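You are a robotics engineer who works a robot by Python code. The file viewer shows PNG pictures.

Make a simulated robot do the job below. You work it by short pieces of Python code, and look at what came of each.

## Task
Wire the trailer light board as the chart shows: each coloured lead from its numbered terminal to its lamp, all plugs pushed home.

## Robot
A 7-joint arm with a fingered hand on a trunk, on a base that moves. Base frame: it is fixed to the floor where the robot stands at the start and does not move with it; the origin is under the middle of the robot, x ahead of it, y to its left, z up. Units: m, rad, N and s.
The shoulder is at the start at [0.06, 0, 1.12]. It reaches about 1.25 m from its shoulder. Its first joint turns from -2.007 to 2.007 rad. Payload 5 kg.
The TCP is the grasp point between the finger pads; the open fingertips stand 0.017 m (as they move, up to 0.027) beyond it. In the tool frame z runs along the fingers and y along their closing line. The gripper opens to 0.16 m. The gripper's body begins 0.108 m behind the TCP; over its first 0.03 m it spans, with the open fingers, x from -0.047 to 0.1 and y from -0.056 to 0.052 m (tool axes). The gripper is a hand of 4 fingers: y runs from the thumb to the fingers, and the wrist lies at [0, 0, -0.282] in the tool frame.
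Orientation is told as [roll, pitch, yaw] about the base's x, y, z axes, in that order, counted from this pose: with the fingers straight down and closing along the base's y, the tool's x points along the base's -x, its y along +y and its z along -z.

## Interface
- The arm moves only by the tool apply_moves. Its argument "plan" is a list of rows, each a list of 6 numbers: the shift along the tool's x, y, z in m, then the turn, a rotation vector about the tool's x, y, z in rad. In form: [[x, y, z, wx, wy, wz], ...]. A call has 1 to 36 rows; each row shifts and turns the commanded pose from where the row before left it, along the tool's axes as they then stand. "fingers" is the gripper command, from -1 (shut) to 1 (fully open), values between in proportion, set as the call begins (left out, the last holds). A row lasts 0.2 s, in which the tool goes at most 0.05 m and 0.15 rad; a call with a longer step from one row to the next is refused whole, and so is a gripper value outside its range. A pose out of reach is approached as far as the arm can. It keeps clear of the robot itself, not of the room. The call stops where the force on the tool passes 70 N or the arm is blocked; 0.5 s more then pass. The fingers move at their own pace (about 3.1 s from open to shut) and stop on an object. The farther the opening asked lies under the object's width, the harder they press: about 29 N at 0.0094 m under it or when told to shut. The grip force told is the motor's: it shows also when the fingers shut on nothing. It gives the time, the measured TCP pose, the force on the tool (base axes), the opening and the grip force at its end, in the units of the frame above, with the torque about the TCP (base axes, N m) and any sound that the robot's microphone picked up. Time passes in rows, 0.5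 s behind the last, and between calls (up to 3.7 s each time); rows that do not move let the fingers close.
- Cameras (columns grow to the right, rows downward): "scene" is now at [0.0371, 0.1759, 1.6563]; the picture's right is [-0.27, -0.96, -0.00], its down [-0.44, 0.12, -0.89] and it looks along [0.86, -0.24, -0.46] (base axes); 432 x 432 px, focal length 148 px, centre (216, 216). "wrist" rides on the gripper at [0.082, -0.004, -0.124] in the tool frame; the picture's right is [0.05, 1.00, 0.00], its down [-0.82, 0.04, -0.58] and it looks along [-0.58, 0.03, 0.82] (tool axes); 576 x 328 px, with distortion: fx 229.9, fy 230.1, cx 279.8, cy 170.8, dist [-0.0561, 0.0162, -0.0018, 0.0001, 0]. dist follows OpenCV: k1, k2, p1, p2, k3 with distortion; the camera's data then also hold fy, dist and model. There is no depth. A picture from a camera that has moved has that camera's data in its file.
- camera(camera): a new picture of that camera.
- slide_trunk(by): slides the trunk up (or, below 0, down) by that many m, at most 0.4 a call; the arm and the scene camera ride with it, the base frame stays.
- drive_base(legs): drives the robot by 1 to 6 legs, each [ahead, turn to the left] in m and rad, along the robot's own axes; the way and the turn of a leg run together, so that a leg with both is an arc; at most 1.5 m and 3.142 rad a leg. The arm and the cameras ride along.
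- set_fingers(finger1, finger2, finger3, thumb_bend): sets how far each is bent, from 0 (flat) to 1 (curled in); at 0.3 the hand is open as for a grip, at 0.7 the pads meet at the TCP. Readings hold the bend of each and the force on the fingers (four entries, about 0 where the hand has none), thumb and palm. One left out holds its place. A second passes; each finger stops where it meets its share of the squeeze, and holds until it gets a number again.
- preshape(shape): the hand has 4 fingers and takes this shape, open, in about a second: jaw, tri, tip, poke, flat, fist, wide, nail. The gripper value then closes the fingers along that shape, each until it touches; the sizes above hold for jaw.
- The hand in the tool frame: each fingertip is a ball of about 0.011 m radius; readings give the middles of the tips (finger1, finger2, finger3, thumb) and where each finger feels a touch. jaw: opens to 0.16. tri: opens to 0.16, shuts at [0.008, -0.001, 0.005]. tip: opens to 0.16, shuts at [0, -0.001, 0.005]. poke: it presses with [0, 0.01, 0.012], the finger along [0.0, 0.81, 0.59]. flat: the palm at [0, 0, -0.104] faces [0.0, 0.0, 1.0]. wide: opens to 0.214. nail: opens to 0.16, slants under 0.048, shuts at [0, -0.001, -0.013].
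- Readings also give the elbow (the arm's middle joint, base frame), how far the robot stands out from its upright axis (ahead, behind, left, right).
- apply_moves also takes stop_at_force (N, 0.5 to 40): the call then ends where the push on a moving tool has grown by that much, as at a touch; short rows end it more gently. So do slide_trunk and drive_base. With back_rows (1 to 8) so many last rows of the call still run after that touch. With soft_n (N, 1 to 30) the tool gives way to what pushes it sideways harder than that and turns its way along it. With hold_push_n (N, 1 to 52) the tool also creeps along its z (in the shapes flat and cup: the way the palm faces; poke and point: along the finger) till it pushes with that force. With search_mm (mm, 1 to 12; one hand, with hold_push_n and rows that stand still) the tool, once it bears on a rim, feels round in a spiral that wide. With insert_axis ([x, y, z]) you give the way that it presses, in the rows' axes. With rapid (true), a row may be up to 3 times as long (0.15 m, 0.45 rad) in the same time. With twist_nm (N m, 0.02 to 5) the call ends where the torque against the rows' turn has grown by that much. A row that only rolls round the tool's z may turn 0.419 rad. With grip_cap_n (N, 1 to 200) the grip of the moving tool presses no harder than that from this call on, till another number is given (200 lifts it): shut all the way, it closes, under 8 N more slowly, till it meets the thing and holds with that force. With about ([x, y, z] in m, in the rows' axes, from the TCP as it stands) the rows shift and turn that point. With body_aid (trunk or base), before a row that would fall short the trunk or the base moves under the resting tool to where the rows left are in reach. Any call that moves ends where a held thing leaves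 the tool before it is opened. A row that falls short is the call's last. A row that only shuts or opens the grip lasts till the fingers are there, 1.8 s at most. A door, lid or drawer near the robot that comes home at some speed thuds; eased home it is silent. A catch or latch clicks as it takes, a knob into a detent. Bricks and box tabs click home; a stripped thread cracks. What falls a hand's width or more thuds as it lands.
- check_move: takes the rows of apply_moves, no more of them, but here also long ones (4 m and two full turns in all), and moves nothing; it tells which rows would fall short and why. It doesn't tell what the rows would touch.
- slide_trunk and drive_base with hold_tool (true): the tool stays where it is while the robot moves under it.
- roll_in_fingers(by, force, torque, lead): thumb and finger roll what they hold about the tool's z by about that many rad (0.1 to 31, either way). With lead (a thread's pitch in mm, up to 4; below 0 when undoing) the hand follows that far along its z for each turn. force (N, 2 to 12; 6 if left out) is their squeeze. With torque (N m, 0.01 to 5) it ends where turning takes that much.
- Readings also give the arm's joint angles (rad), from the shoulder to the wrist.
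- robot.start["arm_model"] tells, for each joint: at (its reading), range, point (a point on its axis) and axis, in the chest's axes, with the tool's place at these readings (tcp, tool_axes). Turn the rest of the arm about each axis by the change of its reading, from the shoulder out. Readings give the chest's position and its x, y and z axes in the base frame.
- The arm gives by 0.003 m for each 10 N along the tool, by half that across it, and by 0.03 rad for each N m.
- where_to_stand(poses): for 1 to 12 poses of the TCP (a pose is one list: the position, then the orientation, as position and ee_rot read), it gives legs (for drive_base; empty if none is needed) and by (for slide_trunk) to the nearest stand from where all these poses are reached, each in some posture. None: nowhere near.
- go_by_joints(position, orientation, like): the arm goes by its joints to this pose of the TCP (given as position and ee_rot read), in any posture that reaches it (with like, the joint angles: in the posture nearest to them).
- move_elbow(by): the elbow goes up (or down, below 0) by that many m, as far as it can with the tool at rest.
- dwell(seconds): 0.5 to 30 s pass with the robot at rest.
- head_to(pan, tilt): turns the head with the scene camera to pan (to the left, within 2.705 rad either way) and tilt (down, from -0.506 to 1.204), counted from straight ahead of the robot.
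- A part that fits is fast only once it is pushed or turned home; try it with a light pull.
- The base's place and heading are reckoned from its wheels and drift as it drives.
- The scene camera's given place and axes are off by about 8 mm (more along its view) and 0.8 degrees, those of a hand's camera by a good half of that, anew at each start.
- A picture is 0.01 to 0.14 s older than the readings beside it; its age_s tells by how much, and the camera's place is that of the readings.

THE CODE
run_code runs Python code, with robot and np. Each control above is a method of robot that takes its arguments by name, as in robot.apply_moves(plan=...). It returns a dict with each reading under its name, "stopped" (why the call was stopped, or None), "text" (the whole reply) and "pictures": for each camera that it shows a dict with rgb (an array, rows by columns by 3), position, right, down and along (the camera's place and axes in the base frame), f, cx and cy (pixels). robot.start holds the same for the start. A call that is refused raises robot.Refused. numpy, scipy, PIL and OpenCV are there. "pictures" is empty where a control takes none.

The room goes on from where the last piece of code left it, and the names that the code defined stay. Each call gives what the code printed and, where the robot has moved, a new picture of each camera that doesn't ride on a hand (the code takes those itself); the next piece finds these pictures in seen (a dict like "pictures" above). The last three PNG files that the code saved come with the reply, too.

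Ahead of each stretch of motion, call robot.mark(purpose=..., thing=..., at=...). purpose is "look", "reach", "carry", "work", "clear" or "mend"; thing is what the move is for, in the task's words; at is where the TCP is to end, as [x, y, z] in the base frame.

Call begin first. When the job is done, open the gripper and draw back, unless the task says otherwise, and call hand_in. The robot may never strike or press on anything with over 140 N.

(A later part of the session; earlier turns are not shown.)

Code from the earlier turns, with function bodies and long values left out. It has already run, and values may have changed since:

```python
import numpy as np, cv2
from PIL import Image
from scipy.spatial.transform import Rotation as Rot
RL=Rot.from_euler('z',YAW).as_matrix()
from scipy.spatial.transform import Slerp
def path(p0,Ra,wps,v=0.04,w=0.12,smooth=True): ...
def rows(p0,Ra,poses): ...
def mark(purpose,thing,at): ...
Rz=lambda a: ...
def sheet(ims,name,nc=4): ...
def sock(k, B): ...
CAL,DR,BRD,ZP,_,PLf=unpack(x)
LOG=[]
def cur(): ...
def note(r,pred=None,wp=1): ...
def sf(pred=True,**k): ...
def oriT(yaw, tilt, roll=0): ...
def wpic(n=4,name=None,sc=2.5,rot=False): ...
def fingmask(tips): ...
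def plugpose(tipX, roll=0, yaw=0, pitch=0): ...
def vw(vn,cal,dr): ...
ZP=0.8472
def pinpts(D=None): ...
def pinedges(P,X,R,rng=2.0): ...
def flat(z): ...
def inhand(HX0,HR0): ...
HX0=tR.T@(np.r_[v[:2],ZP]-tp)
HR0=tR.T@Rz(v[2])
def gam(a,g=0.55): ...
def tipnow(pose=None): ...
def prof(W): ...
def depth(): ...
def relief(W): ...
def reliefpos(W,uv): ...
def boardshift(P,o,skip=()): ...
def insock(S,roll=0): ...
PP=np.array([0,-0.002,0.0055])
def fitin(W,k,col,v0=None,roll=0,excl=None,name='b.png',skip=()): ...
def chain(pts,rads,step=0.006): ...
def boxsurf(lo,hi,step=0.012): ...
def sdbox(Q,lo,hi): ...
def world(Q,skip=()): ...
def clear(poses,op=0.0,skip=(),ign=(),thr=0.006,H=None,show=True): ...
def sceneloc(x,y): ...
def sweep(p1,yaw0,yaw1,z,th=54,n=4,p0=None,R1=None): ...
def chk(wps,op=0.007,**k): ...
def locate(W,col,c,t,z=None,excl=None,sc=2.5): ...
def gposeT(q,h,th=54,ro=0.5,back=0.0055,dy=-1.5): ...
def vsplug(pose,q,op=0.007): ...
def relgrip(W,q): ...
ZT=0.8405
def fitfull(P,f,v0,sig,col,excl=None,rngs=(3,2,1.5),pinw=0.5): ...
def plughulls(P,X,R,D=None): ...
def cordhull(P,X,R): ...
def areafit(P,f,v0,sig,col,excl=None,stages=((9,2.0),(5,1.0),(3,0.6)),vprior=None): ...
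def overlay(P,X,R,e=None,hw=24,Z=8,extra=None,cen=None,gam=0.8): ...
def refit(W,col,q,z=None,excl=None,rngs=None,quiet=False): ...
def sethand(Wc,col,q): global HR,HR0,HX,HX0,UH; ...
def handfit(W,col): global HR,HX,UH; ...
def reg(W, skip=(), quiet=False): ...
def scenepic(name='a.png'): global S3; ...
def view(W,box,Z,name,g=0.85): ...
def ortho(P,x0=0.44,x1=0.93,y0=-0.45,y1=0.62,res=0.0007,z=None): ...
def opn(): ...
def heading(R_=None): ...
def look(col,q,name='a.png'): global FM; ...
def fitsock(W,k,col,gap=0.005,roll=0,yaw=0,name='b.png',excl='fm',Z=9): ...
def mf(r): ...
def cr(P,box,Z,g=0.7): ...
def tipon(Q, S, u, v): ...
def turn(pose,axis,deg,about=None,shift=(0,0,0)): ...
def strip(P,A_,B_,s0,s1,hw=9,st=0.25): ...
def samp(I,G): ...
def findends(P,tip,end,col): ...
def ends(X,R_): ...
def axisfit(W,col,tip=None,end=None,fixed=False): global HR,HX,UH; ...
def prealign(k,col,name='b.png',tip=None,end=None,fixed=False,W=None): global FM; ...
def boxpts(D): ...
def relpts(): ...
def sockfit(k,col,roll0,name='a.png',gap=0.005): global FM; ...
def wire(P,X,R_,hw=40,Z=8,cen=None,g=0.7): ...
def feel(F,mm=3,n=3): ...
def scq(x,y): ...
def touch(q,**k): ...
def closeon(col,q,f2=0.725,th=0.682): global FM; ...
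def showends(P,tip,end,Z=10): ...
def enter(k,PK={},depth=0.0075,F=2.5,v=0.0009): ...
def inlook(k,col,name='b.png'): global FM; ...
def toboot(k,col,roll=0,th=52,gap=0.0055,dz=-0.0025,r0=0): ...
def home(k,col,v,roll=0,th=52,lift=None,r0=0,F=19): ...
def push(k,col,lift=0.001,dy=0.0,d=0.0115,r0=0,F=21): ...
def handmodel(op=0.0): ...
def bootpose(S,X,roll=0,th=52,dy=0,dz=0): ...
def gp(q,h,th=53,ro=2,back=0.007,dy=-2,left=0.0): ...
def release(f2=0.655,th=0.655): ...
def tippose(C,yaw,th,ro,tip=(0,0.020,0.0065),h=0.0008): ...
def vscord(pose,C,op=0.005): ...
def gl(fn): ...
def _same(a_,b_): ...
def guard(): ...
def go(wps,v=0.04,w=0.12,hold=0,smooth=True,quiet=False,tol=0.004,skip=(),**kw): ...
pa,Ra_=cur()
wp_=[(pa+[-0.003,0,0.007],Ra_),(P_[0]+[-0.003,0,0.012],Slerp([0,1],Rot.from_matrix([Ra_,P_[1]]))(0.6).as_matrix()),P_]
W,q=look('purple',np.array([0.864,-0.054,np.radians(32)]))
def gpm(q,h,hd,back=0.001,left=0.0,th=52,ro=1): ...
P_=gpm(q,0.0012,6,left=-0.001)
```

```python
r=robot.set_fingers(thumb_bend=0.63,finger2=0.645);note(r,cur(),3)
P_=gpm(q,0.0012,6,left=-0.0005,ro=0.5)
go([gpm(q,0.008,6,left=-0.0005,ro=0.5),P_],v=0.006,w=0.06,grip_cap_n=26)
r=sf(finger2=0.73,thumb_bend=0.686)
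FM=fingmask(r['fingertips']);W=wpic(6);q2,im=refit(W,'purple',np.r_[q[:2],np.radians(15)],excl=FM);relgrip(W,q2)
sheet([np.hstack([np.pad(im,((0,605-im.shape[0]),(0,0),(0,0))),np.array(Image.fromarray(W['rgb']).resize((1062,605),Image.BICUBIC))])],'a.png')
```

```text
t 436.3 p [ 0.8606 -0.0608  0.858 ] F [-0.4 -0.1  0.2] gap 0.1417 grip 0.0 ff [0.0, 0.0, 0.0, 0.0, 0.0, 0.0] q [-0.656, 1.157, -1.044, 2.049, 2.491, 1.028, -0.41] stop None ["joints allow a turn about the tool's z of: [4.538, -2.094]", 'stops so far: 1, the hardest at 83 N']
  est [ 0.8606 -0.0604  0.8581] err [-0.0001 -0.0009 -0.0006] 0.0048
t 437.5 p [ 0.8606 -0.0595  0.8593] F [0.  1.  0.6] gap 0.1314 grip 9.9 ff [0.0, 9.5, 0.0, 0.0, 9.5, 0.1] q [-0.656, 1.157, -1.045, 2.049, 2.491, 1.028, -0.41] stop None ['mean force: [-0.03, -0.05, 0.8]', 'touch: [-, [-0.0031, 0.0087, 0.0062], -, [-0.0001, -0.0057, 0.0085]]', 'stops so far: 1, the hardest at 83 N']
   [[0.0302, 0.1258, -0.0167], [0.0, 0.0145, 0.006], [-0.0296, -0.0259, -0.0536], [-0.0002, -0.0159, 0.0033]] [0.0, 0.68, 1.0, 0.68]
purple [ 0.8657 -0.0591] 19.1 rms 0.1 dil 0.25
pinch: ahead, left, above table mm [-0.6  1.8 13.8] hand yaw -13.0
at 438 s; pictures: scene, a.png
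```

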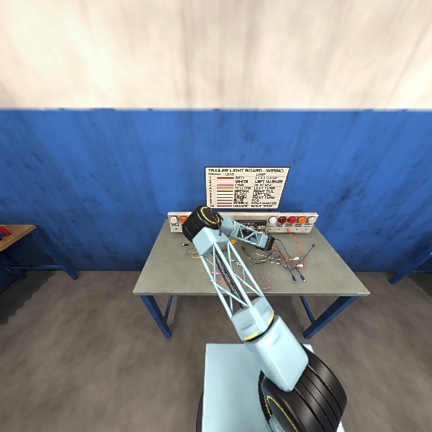

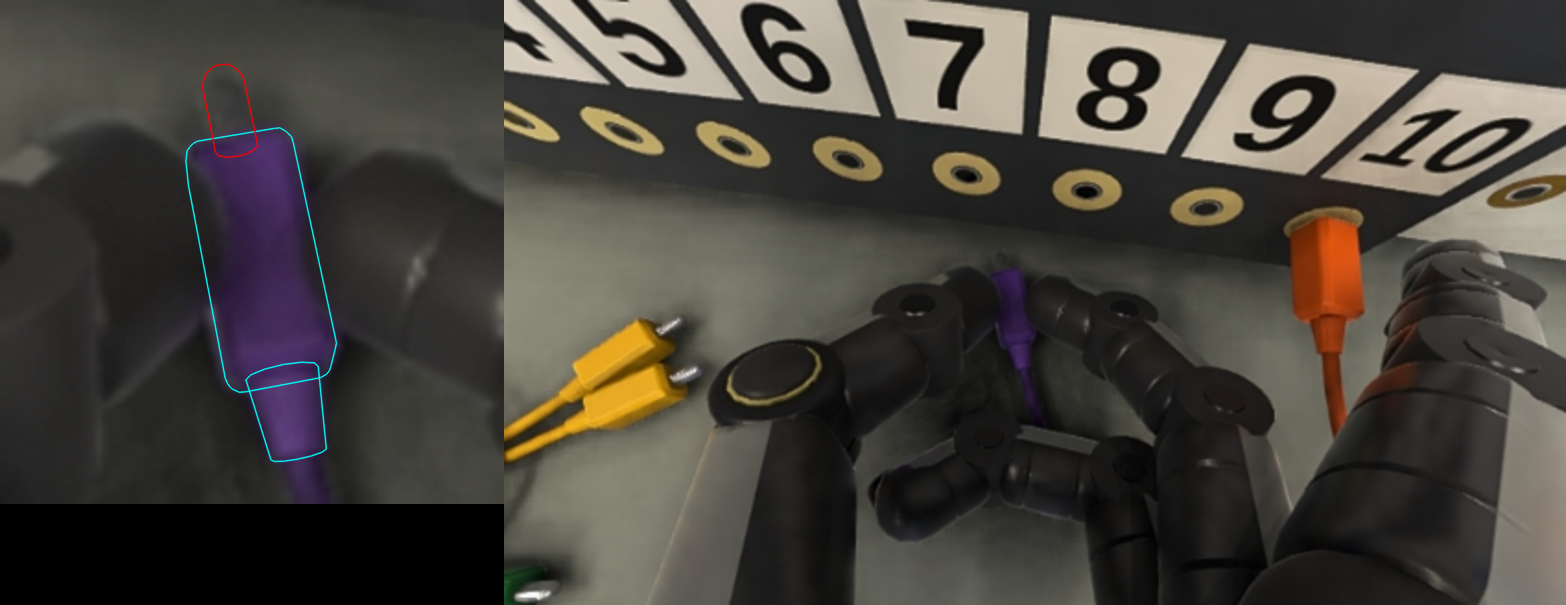

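```python
im=sethand(W,'purple',q2)
pa,Ra_=cur()
qd=np.array([0.795,-0.070,np.radians(10)])
def setpose(qd,h):
    Rt=Rz(qd[2])@HR0.T;return np.array([qd[0],qd[1],ZP+h])-Rt@HX0,Rt
print(HX0,pa+Ra_@HX0)
wp_=[(pa+[-0.02,0,0.006],Ra_),(pa+[-0.08,-0.01,0.05],oriT(2,52,0.5)),(np.array([0.68,-0.10,0.99]),oriT(0,52,0.5)),(np.array([0.63,-0.105,0.985]),oriT(0,52,0.5)),(np.array([0.64,-0.10,0.94]),oriT(0,52,0.5)),(np.array([0.70,-0.09,0.90]),oriT(-2,52,.5)),setpose(qd-[0.02,0.003,0],0.014),setpose(qd,0.002)]
chk(wp_,v=0.022)
```

```text
pinch: ahead, left, above table mm [-0.6  1.8 13.8] hand yaw -13.0
purple [ 0.8655 -0.0591] 19.1 rms 0.1 dil 0.2
[-0.0046 -0.0004  0.0102] [ 0.8657 -0.0591  0.8484]
25 rows would fall short: row 14 (row 14: joint 4 at its end (1 is at the shoulder); short by 0.011 m and 0.0 rad; another posture of the arm reaches the last pose; with body_aid the robot looks for a place from which the rows are in reach)
clearance mm {'f1/box': (10.8, 0), 'f1/plugs': (4.8, 0), 'f2/table': (2.6, 24), 'f2/box': (17.8, 0), 'f3/table': (7.6, 24), 'th/table': (0.9, 24)}
at 438 s; pictures: scene
```

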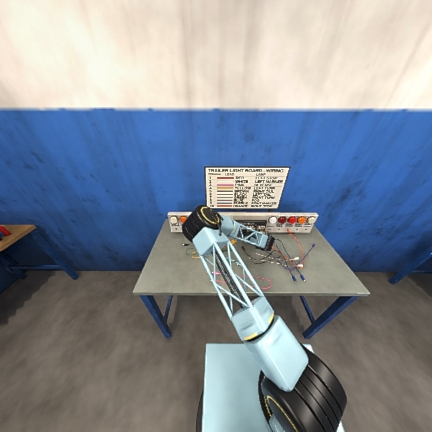

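```python
wp_=[(pa+[-0.02,0,0.006],Ra_),(pa+[-0.08,-0.01,0.05],oriT(2,52,0.5)),(np.array([0.70,-0.10,0.975]),oriT(0,50,0.5)),(np.array([0.66,-0.11,0.965]),oriT(0,48,0.5)),(np.array([0.665,-0.105,0.925]),oriT(0,49,0.5)),(np.array([0.71,-0.092,0.895]),oriT(-2,52,.5)),setpose(qd-[0.02,0.003,0],0.014)]
chk(wp_,v=0.022)
p0,Ra=cur();txt=robot.check_move(plan=rows(p0,Ra,path(p0,Ra,wp_,0.022)))['text']
if txt.startswith('every'):
    mark('mend','purple lead plug',setpose(qd,0)[0]);r=go(wp_,v=0.022)
    W=wpic(6);im=handfit(W,'purple')
    sheet([np.hstack([np.pad(im,((0,605-im.shape[0]),(0,0),(0,0))),np.array(Image.fromarray(W['rgb']).resize((1062,605),Image.BICUBIC))])],'a.png');scenepic('s.png')
```

```text
21 rows every row is in reach
clearance mm {'f1/box': (10.8, 0), 'f1/plugs': (4.7, 0), 'f2/table': (3.8, 0), 'f2/box': (17.7, 0), 'f3/table': (8.9, 0), 'th/table': (2.3, 0)}
t 438.9 p [ 0.8205 -0.0631  0.8779] F [-0.7 -0.2  0.9] gap 0.1329 grip 0.0 ff [0.1, 0.0, 0.1, 0.0, 0.1, 0.0] q [-0.691, 1.108, -1.073, 2.155, 2.489, 1.063, -0.438] stop stopped in row 5: the held thing left the tool; the commanded pose is now the measured one ["joints allow a turn about the tool's z of: [4.538, -2.094]", 'stops so far: 1, the hardest at 83 N', 'stopped in row 5: the held thing left the tool; the commanded pose is now the measured one']
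  est [ 0.821  -0.0624  0.8782] err [0.0506 0.0101 0.0068] 0.1402
in hand: slide,side mm [2.9 1.5] yaw,pitch,roll [-7.  12.3  1.4] rms 0.46 dil 1.69
at 439 s; pictures: scene, a.png, s.png
```

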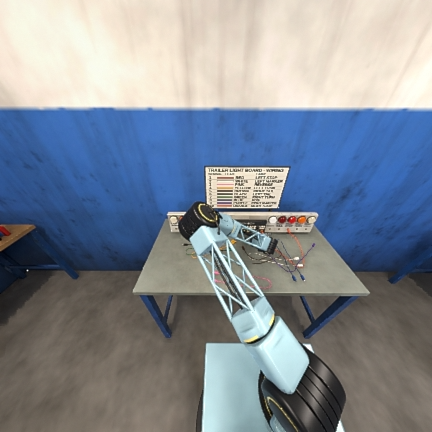

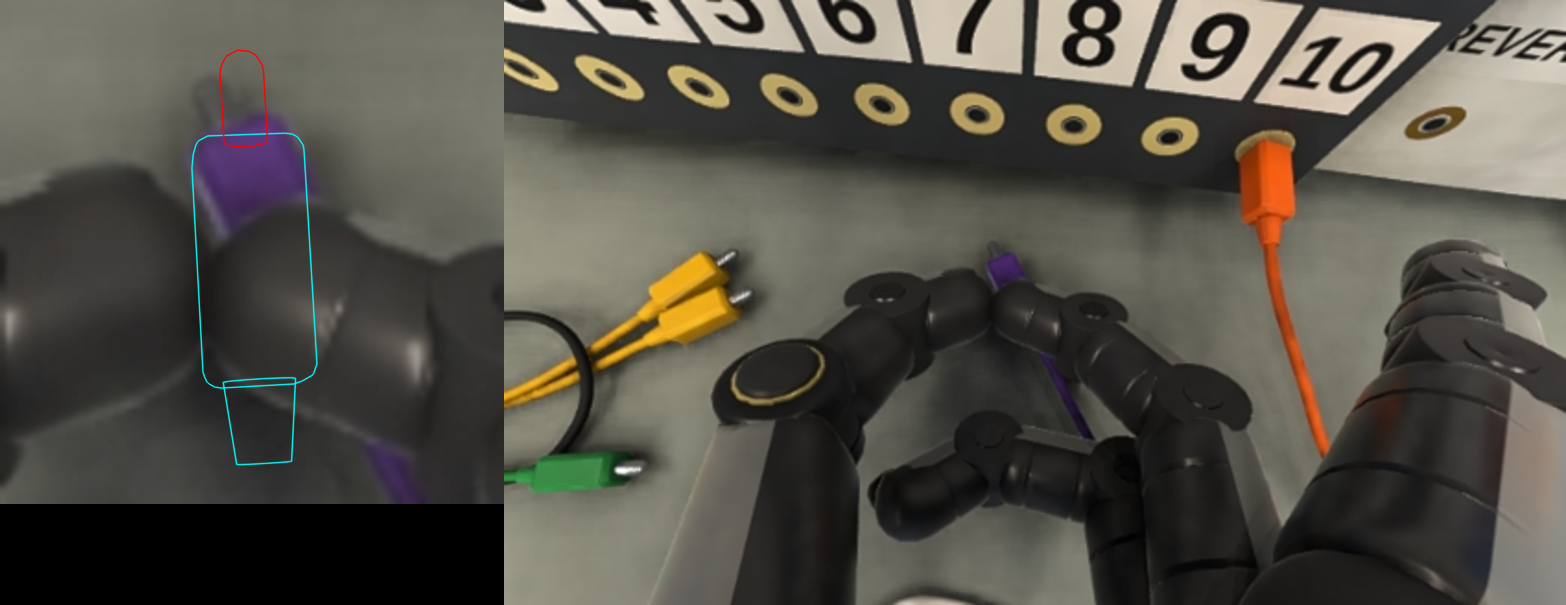

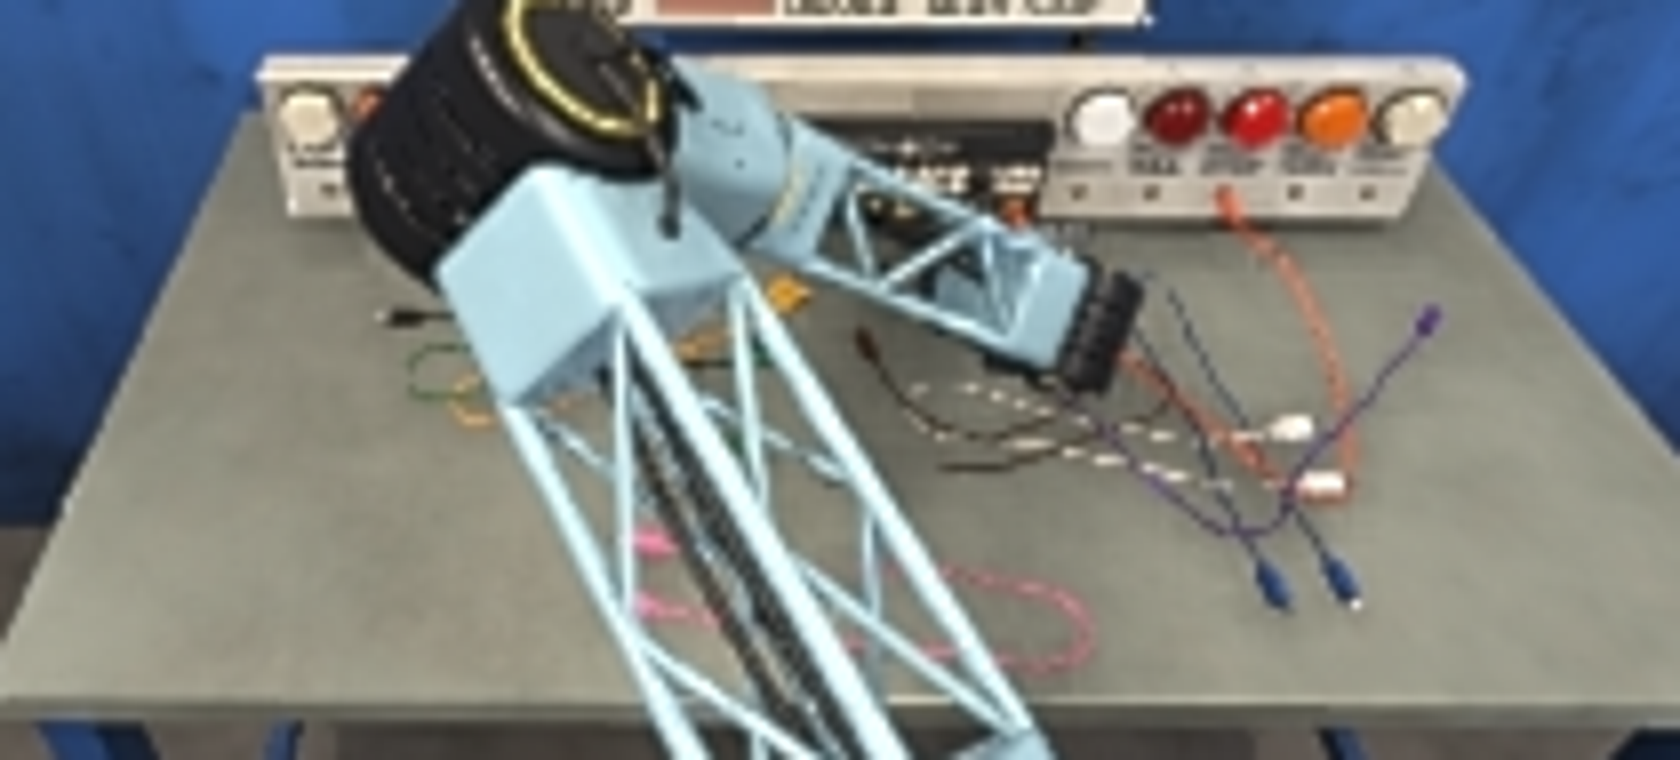

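```python
import re
for r_,pr_,ms_ in LOG:
    ff=r_['finger forces']
    if max(ff[1],ff[4])>0.8 and r_['t']>60:
        tl=[l for l in r_['text'].split('\n') if l.startswith('touch')]
        p_,R_=ms_[1];tt=r_['fingertips']
        tc=re.findall(r'\[(-?[\d.]+), (-?[\d.]+), (-?[\d.]+)\]',tl[0]) if tl else []
        print(r_['t'],'P',(p_*1000).round().astype(int),'tl',int(np.degrees(np.arccos(-R_[2,2]))),'f',ff[1],ff[4],'y',round(tt[1][1]*1e3,1),round(tt[3][1]*1e3,1),'D',round((tt[1][1]-tt[3][1])*1e3,1),[[round(float(c)*1e3,1) for c in t_] for t_ in tc],'Fx',round((np.array(r_['force'])@RL)[0],1))
```

```text
15.5 16.8 y 16.7 -14.2 D 30.9 [[0.0, 9.9, 0.6], [0.0, -4.4, 4.7]] Fx -12.3
150.5 P [886 300 898] tl 54 f 13.5 17.3 y 18.0 -13.0 D 31.0 [[0.1, 10.5, 1.9], [0.0, -3.0, 4.9]] Fx 0.2
151.7 P [884 301 899] tl 54 f 0.0 3.0 y 26.8 -30.3 D 57.1 [[8.0, -33.3, 18.6]] Fx -2.6
166.7 P [515 352 857] tl 50 f 2.8 4.0 y 10.9 -22.2 D 33.1 [[-3.0, 6.9, 3.2], [-4.6, -20.0, 14.9]] Fx 0.7
167.8 P [515 352 857] tl 50 f 7.4 8.8 y 10.6 -18.9 D 29.5 [[-2.0, 4.7, 5.0], [-2.6, -12.8, 10.5]] Fx 0.3
169.7 P [514 352 898] tl 50 f 6.7 6.5 y 10.6 -18.9 D 29.5 [[-1.7, 3.0, 5.9], [-0.5, -10.1, 7.4]] Fx 0.3
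182.2 P [531 307 856] tl 53 f 0.1 1.0 y 22.4 -25.9 D 48.3 [[-8.5, -29.1, 18.9]] Fx -0.1
183.6 P [531 307 857] tl 53 f 3.8 6.7 y 10.9 -20.6 D 31.5 [[-0.6, 3.3, 4.9], [-2.9, -16.7, 12.5]] Fx 1.8
188.1 P [ 739  258 1150] tl 75 f 3.9 3.8 y 8.8 -23.0 D 31.8 [[-0.3, 0.7, 5.1], [-1.2, -12.1, 6.3]] Fx -0.7
191.7 P [ 779  260 1361] tl 95 f 4.0 3.9 y 8.8 -23.0 D 31.8 [[-0.1, 1.2, 5.5], [-1.5, -12.0, 6.3]] Fx 0.1
196.2 P [ 771  220 1500] tl 99 f 4.0 4.0 y 8.8 -23.0 D 31.8 [[-0.9, 1.4, 5.6], [-1.3, -12.0, 6.3]] Fx 0.8
199.5 P [ 779  152 1640] tl 102 f 3.8 3.9 y 8.8 -23.0 D 31.8 [[-0.2, 0.5, 5.6], [-1.2, -12.4, 7.4]] Fx 0.0
211.9 P [ 831 -511 1569] tl 97 f 3.9 3.8 y 8.8 -23.0 D 31.8 [[-1.3, 0.9, 6.7], [-1.0, -12.8, 7.3]] Fx -0.2
216.7 P [ 701 -509 1328] tl 84 f 3.7 3.7 y 8.8 -23.0 D 31.8 [[-1.7, 0.1, 5.9], [-1.1, -11.7, 7.2]] Fx -0.1
225.1 P [ 828 -153  904] tl 49 f 3.8 3.5 y 8.8 -23.0 D 31.8 [[-0.6, 1.0, 5.1], [-0.6, -12.2, 7.3]] Fx -0.2
226.6 P [ 848 -149  905] tl 47 f 3.9 3.6 y 8.8 -23.0 D 31.8 [[-2.0, -0.3, 5.8], [-1.1, -11.8, 7.4]] Fx 0.2
228.3 P [ 854 -151  904] tl 46 f 3.9 3.9 y 9.5 -23.0 D 32.5 [[-0.7, 0.2, 5.4], [-1.5, -13.1, 7.9]] Fx -0.5
229.6 P [ 856 -153  906] tl 47 f 3.9 3.7 y 7.8 -23.0 D 30.8 [[-1.1, -0.6, 5.4], [-0.5, -13.7, 8.1]] Fx -1.0
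231.5 P [ 856 -152  904] tl 46 f 4.3 4.4 y 7.8 -23.0 D 30.8 [[-1.4, -0.7, 6.0], [-0.8, -12.6, 8.4]] Fx -5.2
232.2 P [ 855 -152  905] tl 47 f 4.1 4.0 y 7.8 -23.0 D 30.8 [[-0.3, -0.6, 6.2], [-0.6, -13.3, 7.5]] Fx -1.2
233.3 P [ 856 -152  904] tl 47 f 3.6 3.2 y 7.8 -23.0 D 30.8 [[-1.0, -0.1, 6.2], [-1.9, -13.2, 8.9]] Fx -0.3
234.2 P [ 855 -151  905] tl 47 f 3.5 3.2 y 7.8 -23.0 D 30.8 [[-1.2, 0.3, 6.1], [-2.0, -12.7, 9.2]] Fx 0.7
235.9 P [ 857 -152  907] tl 47 f 3.7 3.6 y 7.8 -23.0 D 30.8 [[-0.9, -0.2, 6.3], [-2.1, -13.5, 9.6]] Fx -1.2
237.0 P [ 857 -151  903] tl 39 f 3.4 3.0 y 7.8 -23.0 D 30.8 [[-0.9, -0.4, 6.1], [-2.2, -13.5, 9.1]] Fx 0.4
246.3 P [ 855 -150  857] tl 52 f 7.0 7.7 y 18.2 -13.0 D 31.2 [[-0.8, 9.7, 6.7], [-1.8, -3.3, 6.5]] Fx -0.1
248.5 P [ 839 -142  904] tl 52 f 8.0 8.0 y 22.5 -9.1 D 31.6 [[-2.5, 14.1, 7.5], [0.3, 1.4, 5.5]] Fx 0.8
250.1 P [ 847 -140  904] tl 50 f 8.0 8.0 y 22.5 -9.1 D 31.6 [[-1.4, 13.9, 7.0], [0.4, 1.0, 5.6]] Fx -0.5
250.9 P [ 853 -138  907] tl 51 f 8.0 8.0 y 22.5 -9.1 D 31.6 [[-2.1, 13.7, 7.0], [0.3, 1.4, 6.4]] Fx -0.4
253.0 P [ 858 -139  905] tl 51 f 7.8 8.1 y 23.0 -8.0 D 31.0 [[-2.4, 15.2, 7.4], [0.9, 1.2, 5.7]] Fx -1.3
255.5 P [ 867 -139  906] tl 51 f 5.9 6.9 y 20.1 -4.1 D 24.2 [[-6.0, 14.8, 11.0], [-6.2, -1.0, 12.6]] Fx -4.9
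256.8 P [ 865 -141  905] tl 51 f 0.0 9.2 y 23.1 -17.1 D 40.2 [[7.4, -18.0, 15.5]] Fx -9.2
260.5 P [ 844 -144  899] tl 52 f 8.8 7.5 y 18.0 -7.8 D 25.8 [[2.0, 12.1, 14.0], [0.0, -0.7, 9.2]] Fx -3.1
263.1 P [ 850 -145  903] tl 52 f 6.1 8.1 y 12.4 -11.3 D 23.7 [[-4.4, 7.3, 11.0], [-4.6, -3.7, 8.0]] Fx -1.0
266.4 P [ 858 -143  896] tl 52 f 15.3 19.1 y 24.7 -8.2 D 32.9 [[0.5, 18.0, 7.2], [2.8, 0.1, 3.2]] Fx -0.3
268.6 P [ 858 -136  895] tl 51 f 14.3 13.1 y 26.5 -1.7 D 28.2 [[-1.2, 20.1, 7.2], [2.4, 6.5, 2.1]] Fx -1.2
269.9 P [ 858 -136  895] tl 51 f 13.5 13.1 y 14.5 -14.1 D 28.6 [[1.2, 8.0, 5.8], [-0.9, -5.4, 3.6]] Fx -0.7
272.9 P [ 860 -136  896] tl 51 f 16.0 16.1 y 25.6 -5.3 D 30.9 [[0.1, 18.2, 4.9], [-0.2, 4.1, 4.4]] Fx -1.1
273.9 P [ 862 -131  895] tl 56 f 15.9 15.9 y 25.6 -5.3 D 30.9 [[0.6, 18.0, 4.8], [-0.1, 4.0, 4.6]] Fx -0.6
280.6 P [ 868 -131  891] tl 54 f 16.2 17.1 y 25.6 -3.3 D 28.9 [[-0.3, 20.1, 4.8], [-0.1, 5.4, 3.6]] Fx -3.4
283.1 P [ 874 -128  889] tl 54 f 16.9 21.1 y 27.1 -0.8 D 27.9 [[-0.5, 20.1, 4.4], [1.4, 7.9, 1.1]] Fx -15.1
284.0 P [ 872 -135  891] tl 54 f 12.6 6.8 y 20.1 -10.4 D 30.5 [[0.8, 12.5, 5.2], [-0.3, -0.8, 0.8]] Fx -7.4
285.2 P [ 869 -134  891] tl 54 f 0.0 14.9 y 32.2 -13.5 D 45.7 [[7.2, -11.9, 12.5]] Fx -15.1
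289.5 P [ 844 -143  894] tl 52 f 2.0 1.5 y 17.5 -14.9 D 32.4 [[5.7, 10.0, 7.4], [2.1, -5.2, 11.1]] Fx -0.6
290.8 P [ 844 -145  896] tl 51 f 2.6 6.8 y 15.2 -14.1 D 29.3 [[4.4, 8.1, 9.4], [1.3, -5.5, 10.8]] Fx -7.8
292.4 P [ 853 -144  894] tl 51 f 7.3 6.2 y 15.2 -15.0 D 30.2 [[3.8, 7.8, 7.1], [2.7, -6.1, 8.3]] Fx -11.6
293.9 P [ 848 -143  896] tl 51 f 1.5 1.9 y 12.9 -13.4 D 26.3 [[2.9, 4.9, 6.4], [3.8, -6.3, 12.3]] Fx 0.4
303.2 P [ 818 -492  858] tl 53 f 1.4 0.1 y 19.7 -22.8 D 42.5 [[-5.3, 18.9, 19.5]] Fx 0.5
305.2 P [ 818 -493  857] tl 53 f 3.7 3.6 y 14.0 -16.9 D 30.9 [[-0.1, 6.9, 5.9], [-0.3, -5.9, 4.2]] Fx -0.4
306.1 P [ 818 -492  858] tl 53 f 4.7 5.1 y 13.5 -17.7 D 31.2 [[0.6, 6.9, 7.6], [-0.8, -7.0, 4.6]] Fx 0.1
310.2 P [ 859 -354  906] tl 45 f 4.6 4.7 y 14.8 -17.0 D 31.8 [[-0.6, 5.8, 7.3], [-1.1, -6.9, 5.8]] Fx -0.3
311.5 P [ 869 -351  905] tl 47 f 4.7 4.6 y 14.8 -17.0 D 31.8 [[0.0, 6.1, 6.7], [-1.3, -7.3, 5.8]] Fx 0.4
312.7 P [ 875 -353  905] tl 46 f 4.7 4.8 y 14.8 -17.0 D 31.8 [[-0.2, 6.0, 7.0], [-0.9, -7.0, 6.1]] Fx 0.2
314.9 P [ 878 -352  904] tl 45 f 4.8 4.9 y 14.8 -17.0 D 31.8 [[0.3, 6.4, 7.5], [-1.1, -6.3, 6.0]] Fx -1.8
316.7 P [ 880 -351  905] tl 45 f 5.9 5.7 y 14.8 -18.3 D 33.1 [[0.8, 6.7, 6.0], [-2.1, -6.7, 4.8]] Fx -2.9
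318.1 P [ 883 -352  905] tl 45 f 6.6 6.5 y 14.8 -18.3 D 33.1 [[-0.1, 6.9, 5.7], [-1.5, -5.8, 5.5]] Fx -4.9
322.2 P [ 866 -352  891] tl 52 f 4.6 4.6 y 12.9 -13.6 D 26.5 [[3.3, 7.0, 8.9], [4.3, -6.0, 9.4]] Fx -1.4
324.7 P [ 879 -351  896] tl 52 f 5.2 6.0 y 11.8 -14.9 D 26.7 [[0.2, 7.7, 5.3], [0.0, -6.5, 6.7]] Fx -2.3
330.1 P [ 865 -352  891] tl 51 f 9.2 10.3 y 10.1 -14.6 D 24.7 [[3.6, 5.4, 6.7], [4.1, -6.4, 10.2]] Fx -3.1
332.4 P [ 872 -351  892] tl 51 f 14.8 15.0 y 10.5 -12.8 D 23.3 [[4.8, 7.3, 9.2], [5.5, -5.9, 10.2]] Fx -19.6
333.9 P [ 868 -352  893] tl 51 f 1.5 2.0 y 7.0 -13.0 D 20.0 [[5.2, 4.3, 9.4], [4.6, -4.9, 5.1]] Fx 8.0
336.9 P [ 869 -352  892] tl 51 f 11.3 9.3 y 7.5 -13.4 D 20.9 [[4.8, 4.2, 7.2], [4.2, -6.1, 8.2]] Fx -3.7
338.2 P [ 870 -354  891] tl 51 f 17.1 11.2 y 7.5 -13.4 D 20.9 [[5.9, 3.9, 6.7], [5.7, -7.4, 8.7]] Fx -14.7
351.1 P [831 -31 857] tl 53 f 1.8 0.1 y 19.8 -25.7 D 45.5 [[-6.1, 17.9, 19.0]] Fx 0.4
351.7 P [831 -31 856] tl 53 f 1.6 0.1 y 20.8 -25.7 D 46.5 [[-5.8, 19.0, 18.0]] Fx -0.2
353.1 P [832 -31 856] tl 53 f 3.4 3.8 y 16.3 -16.1 D 32.4 [[-0.7, 8.0, 5.2], [0.1, -4.9, 5.2]] Fx -0.2
359.1 P [831 -31 856] tl 53 f 4.2 4.2 y 14.4 -18.4 D 32.8 [[-0.6, 4.5, 4.6], [-0.4, -7.3, 5.5]] Fx -1.1
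361.0 P [792 -35 950] tl 59 f 5.6 5.6 y 16.9 -15.2 D 32.1 [[-0.4, 8.0, 5.4], [0.1, -4.6, 4.6]] Fx 0.4
375.3 P [842 -58 856] tl 52 f 3.4 3.9 y 16.7 -14.9 D 31.6 [[-0.6, 7.9, 5.9], [-2.0, -5.8, 7.6]] Fx 0.1
377.1 P [842 -58 856] tl 52 f 5.6 6.1 y 16.3 -14.9 D 31.2 [[-1.5, 8.0, 6.0], [-0.8, -6.2, 5.5]] Fx 0.1
381.3 P [ 790  -56 1249] tl 90 f 5.8 5.8 y 16.3 -14.9 D 31.2 [[-0.4, 8.3, 5.3], [-1.1, -5.3, 6.0]] Fx -0.0
392.3 P [ 721  -69 1611] tl 102 f 5.7 5.7 y 16.3 -14.9 D 31.2 [[-0.5, 8.6, 6.6], [-1.4, -5.2, 5.9]] Fx -0.0
399.1 P [ 830 -500 1568] tl 98 f 5.7 5.6 y 16.3 -14.9 D 31.2 [[-0.7, 8.4, 5.7], [-0.5, -4.6, 5.7]] Fx 0.0
413.4 P [ 831 -109  904] tl 54 f 4.9 4.8 y 16.3 -14.9 D 31.2 [[-1.5, 8.1, 6.7], [-2.2, -4.7, 7.3]] Fx 0.9
414.8 P [ 846 -108  903] tl 53 f 4.9 4.8 y 16.3 -14.9 D 31.2 [[-1.5, 7.4, 6.7], [-2.1, -5.6, 8.3]] Fx -0.4
415.6 P [ 852 -107  904] tl 53 f 4.9 4.7 y 16.3 -14.9 D 31.2 [[-1.9, 8.0, 7.2], [-1.3, -4.8, 6.5]] Fx 0.3
431.0 P [850 -51 879] tl 63 f 0.0 6.2 y 19.7 -22.7 D 42.4 [[-6.2, -70.7, -43.9]] Fx 1.7
437.5 P [860 -60 858] tl 51 f 9.5 9.5 y 14.5 -15.9 D 30.4 [[-3.1, 8.7, 6.2], [-0.1, -5.7, 8.5]] Fx 0.0
at 439 s; pictures: none, as the robot has not moved
```

```python
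r=release(0.645,0.635)
FM=fingmask(r['fingertips']);W=wpic(4,'w.png')
```

```text
at 440 s; pictures: scene, w.png
```

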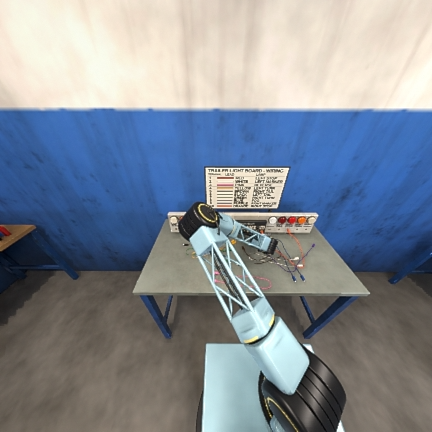

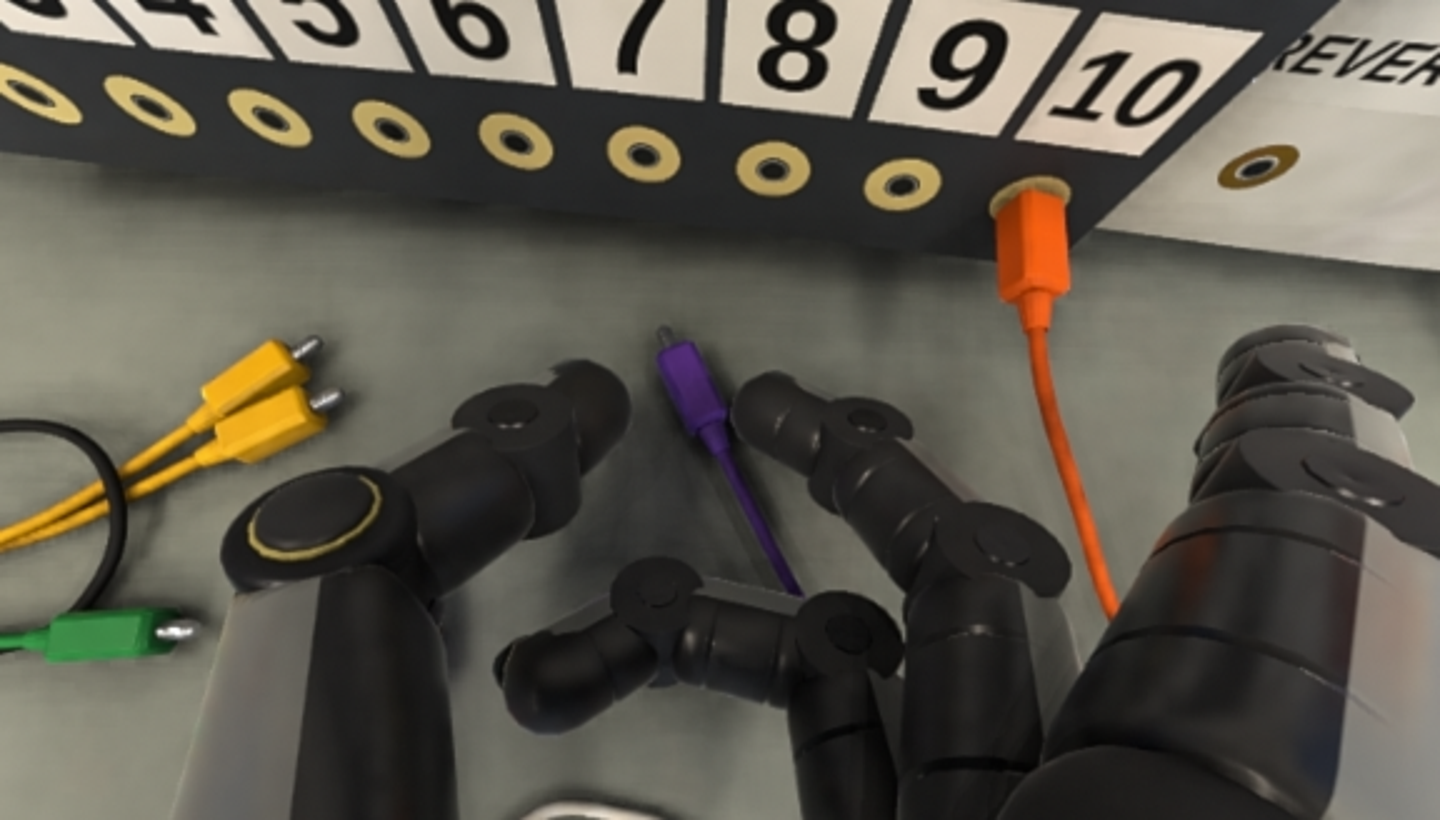

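```python
q,im=locate(W,'purple',(692,388),(663,330),excl=FM);sheet([im],'a.png')
for d_ in(-2,-4,-6,-8):
  for t_,r_ in((53,2),(55,1),(55,0)):
    P_=gp(q,0.0,th=t_,ro=r_,dy=d_);print(d_,t_,r_,end=' ');clear([P_],0.007,thr=0.012)
```

```text
purple [ 0.8433 -0.0596] 31.2 rms 0.08 dil 0.34
-2 53 2 clearance mm {'f1/board': (-3.8, 0), 'f1/box': (-7.2, 0), 'f1/plugs': (2.5, 0), 'f2/table': (0.4, 0), 'f2/plugs': (10.0, 0), 'f3/table': (4.9, 0), 'th/table': (0.1, 0)}
-2 55 1 clearance mm {'f1/board': (-2.4, 0), 'f1/box': (-7.0, 0), 'f1/plugs': (3.0, 0), 'f2/table': (1.0, 0), 'f2/plugs': (11.1, 0), 'f3/table': (3.0, 0), 'th/table': (-0.1, 0)}
-2 55 0 clearance mm {'f1/board': (-2.1, 0), 'f1/box': (-7.6, 0), 'f1/plugs': (3.3, 0), 'f2/table': (1.4, 0), 'f2/plugs': (11.1, 0), 'f3/table': (2.9, 0), 'th/table': (-0.6, 0)}
-4 53 2 clearance mm {'f1/board': (0.1, 0), 'f1/box': (-4.9, 0), 'f1/plugs': (3.0, 0), 'f2/table': (0.4, 0), 'f3/table': (4.9, 0), 'th/table': (0.1, 0)}
-4 55 1 clearance mm {'f1/board': (1.6, 0), 'f1/box': (-4.3, 0), 'f1/plugs': (3.4, 0), 'f2/table': (1.0, 0), 'f3/table': (3.0, 0), 'th/table': (-0.1, 0)}
-4 55 0 clearance mm {'f1/board': (1.8, 0), 'f1/box': (-4.9, 0), 'f1/plugs': (3.8, 0), 'f2/table': (1.4, 0), 'f3/table': (2.9, 0), 'th/table': (-0.6, 0)}
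-6 53 2 clearance mm {'f1/board': (4.2, 0), 'f1/box': (-2.3, 0), 'f1/plugs': (3.6, 0), 'f2/table': (0.4, 0), 'f3/table': (4.9, 0), 'th/table': (0.1, 0)}
-6 55 1 clearance mm {'f1/board': (5.6, 0), 'f1/box': (-1.8, 0), 'f1/plugs': (4.0, 0), 'f2/table': (1.0, 0), 'f3/table': (3.0, 0), 'th/table': (-0.1, 0)}
-6 55 0 clearance mm {'f1/board': (5.9, 0), 'f1/box': (-2.2, 0), 'f1/plugs': (4.3, 0), 'f2/table': (1.4, 0), 'f3/table': (2.9, 0), 'th/table': (-0.6, 0)}
-8 53 2 clearance mm {'f1/board': (8.3, 0), 'f1/box': (0.6, 0), 'f1/plugs': (4.2, 0), 'f2/table': (0.4, 0), 'f3/table': (4.9, 0), 'th/table': (0.1, 0)}
-8 55 1 clearance mm {'f1/board': (9.8, 0), 'f1/box': (0.9, 0), 'f1/plugs': (4.8, 0), 'f2/table': (1.0, 0), 'f3/table': (3.0, 0), 'th/table': (-0.1, 0)}
-8 55 0 clearance mm {'f1/board': (10.0, 0), 'f1/box': (0.4, 0), 'f1/plugs': (5.1, 0), 'f2/table': (1.4, 0), 'f3/table': (2.9, 0), 'th/table': (-0.6, 0)}
at 440 s; pictures: a.png
```

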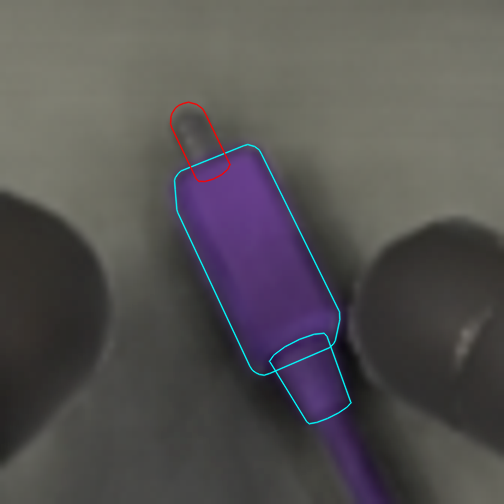

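```python
def touch(q,F=2.5,**k):
    go([gp(q,0.0035,**k)],v=0.012,w=0.09,quiet=True)
    r=go([gp(q,-0.005,**k)],v=0.001,smooth=False,stop_at_force=F,quiet=True)
    p_,R_=cur();ff=r['finger forces'];print('touch' if r['stopped'] else 'NO TOUCH',round(((p_+R_@PP)[2]-ZT)*1000,1),ff,(np.array(r['force'])@RL).round(1),[l for l in r['text'].split('\n') if l.startswith('touch')])
    if max(ff)>3.0:r=go([(p_+[0,0,0.0003],R_)],smooth=False,quiet=True);print('  after',r['finger forces'])
    return r
G=dict(th=55,ro=2,dy=-10,back=0.006)
clear([gp(q,0.0,**G),gp(q,0.01,**G)],0.007,thr=0.012);print(vsplug(gp(q,0,**G),q,0.01))
mark('mend','purple lead plug',gp(q,0,**G)[0])
go([gp(q,0.012,**G)],v=0.012,w=0.09,quiet=True,grip_cap_n=22)
touch(q,**G)
r,Wc,ims=closeon('purple',q,0.73,0.686);sheet(ims,'a.png')
```

```text
clearance mm {'f1/box': (3.6, 0), 'f1/plugs': (5.3, 0), 'f2/table': (0.7, 0), 'f3/table': (3.1, 0), 'th/table': (0.4, 0)}
{'f2': 7.9, 'th': 6.7}
touch 12.7 [0.0, 0.2, 0.1, 0.1, 0.1, 0.0] [ 0.2 -0.1  1.8] []
t 445.4 p [ 0.8353 -0.0663  0.8568] F [-0.3  0.4  1.2] gap 0.1327 grip 7.9 ff [0.1, 8.2, 0.1, 0.1, 8.7, 0.0] q [-0.531, 1.187, -1.038, 2.051, 2.395, 1.356, -0.581] stop None ['mean force: [0.01, 0.02, 1.45]', 'touch: [-, [-0.001, 0.0064, 0.0041], -, [0.0013, -0.0068, 0.0061]]', 'stops so far: 1, the hardest at 83 N']
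   [[0.0302, 0.1258, -0.0167], [-0.0004, 0.0145, 0.0057], [-0.0296, -0.0259, -0.0536], [-0.0003, -0.0169, 0.005]] [0.0, 0.68, 1.0, 0.69]
pinch: ahead, left, above table mm [-5.1  1.7 12.6] hand yaw -7.2
purple [ 0.8437 -0.0614] 28.3 rms 0.1 dil 0.6
ends [270.5 128.3] [277.7 195.8] len 67.9 slide,side [-2.5  0.2] yaw,pitch [ 0.6 10. ]
at 445 s; pictures: scene, a.png
```

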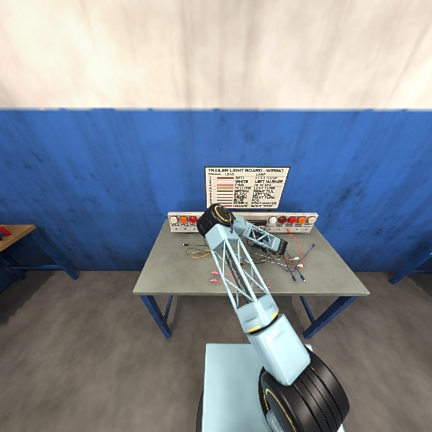

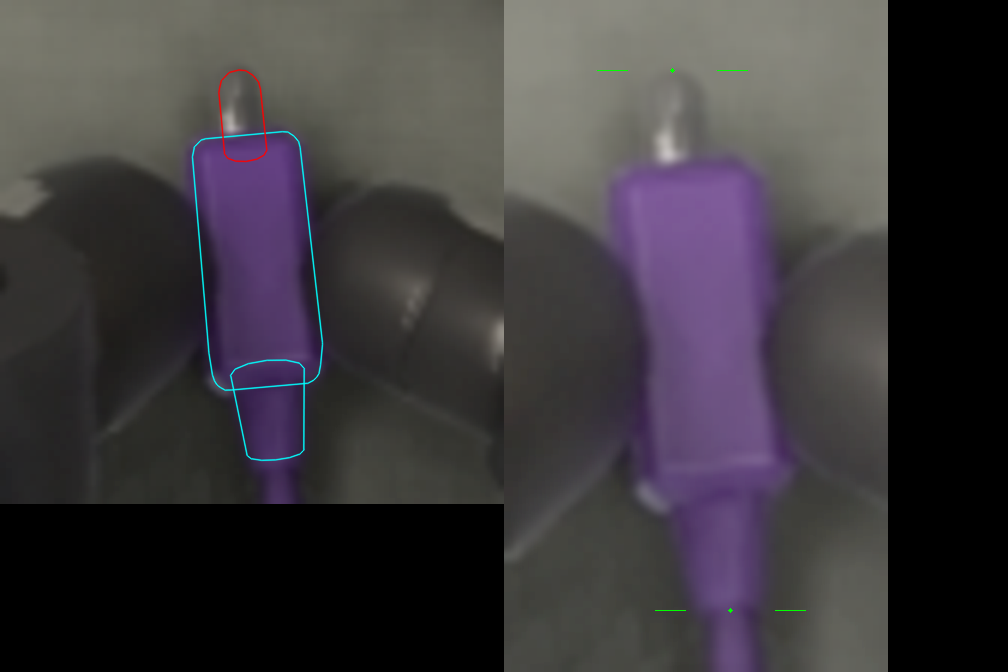

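```python
print(ends(HX0,HR0));HX,HR=HX0,HR0;UH=np.zeros(5);WC=Wc
S=sock('9',BRD)
for r_ in(-8,-11,-14,-18):
    print(r_,end=' ');clear([plugpose(S+[x_,0,0],roll=r_) for x_ in(-0.02,0,0.0055)],0.0,thr=0.012)
PK=dict(roll=-14)
pa,Ra_=cur();P_=plugpose(S-[0.012,0,0],**PK)
wp_=[(pa+[-0.002,-0.001,0.012],Ra_),((pa+P_[0])/2+[-0.012,0.008,0.014],Slerp([0,1],Rot.from_matrix([Ra_,P_[1]]))(0.6).as_matrix()),(P_[0]+[-0.008,0.002,0.002],P_[1]),P_]
chk(wp_,op=0,v=0.012,w=0.07)
```

```text
(array([271.1006, 129.199 ]), array([277.4161, 192.9889]))
-8 clearance mm {'f2/box': (10.9, 2), 'f2/plugs': (-3.1, 2), 'th/box': (5.5, 2)}
-11 clearance mm {'f2/box': (10.9, 2), 'f2/plugs': (-1.7, 2), 'th/box': (5.5, 2)}
-14 clearance mm {'f2/box': (10.9, 2), 'f2/plugs': (-0.2, 2), 'th/box': (5.5, 2)}
-18 clearance mm {'f2/box': (10.9, 2), 'f2/plugs': (1.4, 2), 'th/box': (5.5, 2)}
12 rows every row is in reach
clearance mm {'f1/board': (13.7, 0), 'f1/box': (4.3, 0), 'f1/plugs': (7.2, 0), 'f2/table': (4.1, 0), 'f2/plugs': (4.9, 11), 'f3/table': (6.3, 0), 'th/table': (3.3, 0)}
at 445 s; pictures: scene
```

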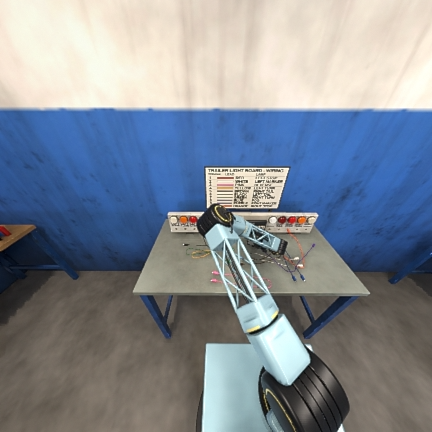

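```python
PK=dict(roll=-16);P_=plugpose(S-[0.012,0,0],**PK)
wp_=[(pa+[-0.002,-0.001,0.012],Ra_),((pa+P_[0])/2+[-0.012,0.008,0.014],Slerp([0,1],Rot.from_matrix([Ra_,P_[1]]))(0.6).as_matrix()),(P_[0]+[-0.008,0.002,0.002],P_[1]),P_]
mark('carry','purple lead plug to terminal 9',plugpose(S+[0.005,0,0],**PK)[0])
r=go(wp_,v=0.012,w=0.07)
def cmp(W,Wc=None,name='a.png',Z=9,box=(244,112,304,212)):
    Wc=Wc or WC;t0,e0=ends(HX0,HR0);ims=[]
    for P in(Wc,W):
        im=cr(P,box,Z,0.6)
        for q_ in(t0,e0):
            x_,y_=((q_-box[:2]+.5)*Z).round().astype(int);cv2.line(im,(x_-95,y_),(x_-55,y_),(0,255,0),1);cv2.line(im,(x_+55,y_),(x_+95,y_),(0,255,0),1)
        for y_ in range(box[1]//5*5+5,box[3],5):
            yy=int((y_-box[1]+.5)*Z);cv2.line(im,(0,yy),(12,yy),(255,255,0),1);cv2.putText(im,str(y_),(14,yy+4),0,0.4,(255,255,0),1)
        for x_ in range(box[0]//5*5+5,box[2],5):
            xx=int((x_-box[0]+.5)*Z);cv2.line(im,(xx,0),(xx,10),(255,255,0),1);cv2.putText(im,str(x_),(xx-12,22),0,0.35,(255,255,0),1)
        ims.append(im)
    sheet(ims,name)
W=wpic(6,'w.png');cmp(W)
```

```text
t 448.3 p [ 0.841  -0.1079  0.9034] F [-0.   0.9 -1. ] gap 0.1316 grip 8.5 ff [0.0, 8.5, 0.1, 0.1, 8.4, 0.1] q [-0.817, 1.199, -1.155, 2.142, 2.752, 0.789, -0.529] stop None ['touch: [-, [-0.0007, 0.0079, 0.0049], -, [0.0017, -0.0055, 0.0061]]', "joints allow a turn about the tool's z of: [3.84, -1.571]", 'stops so far: 1, the hardest at 83 N']
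  est [ 0.8416 -0.1081  0.9041] err [-0.0008  0.0006 -0.001 ] 0.0087
at 448 s; pictures: scene, w.png, a.png
```

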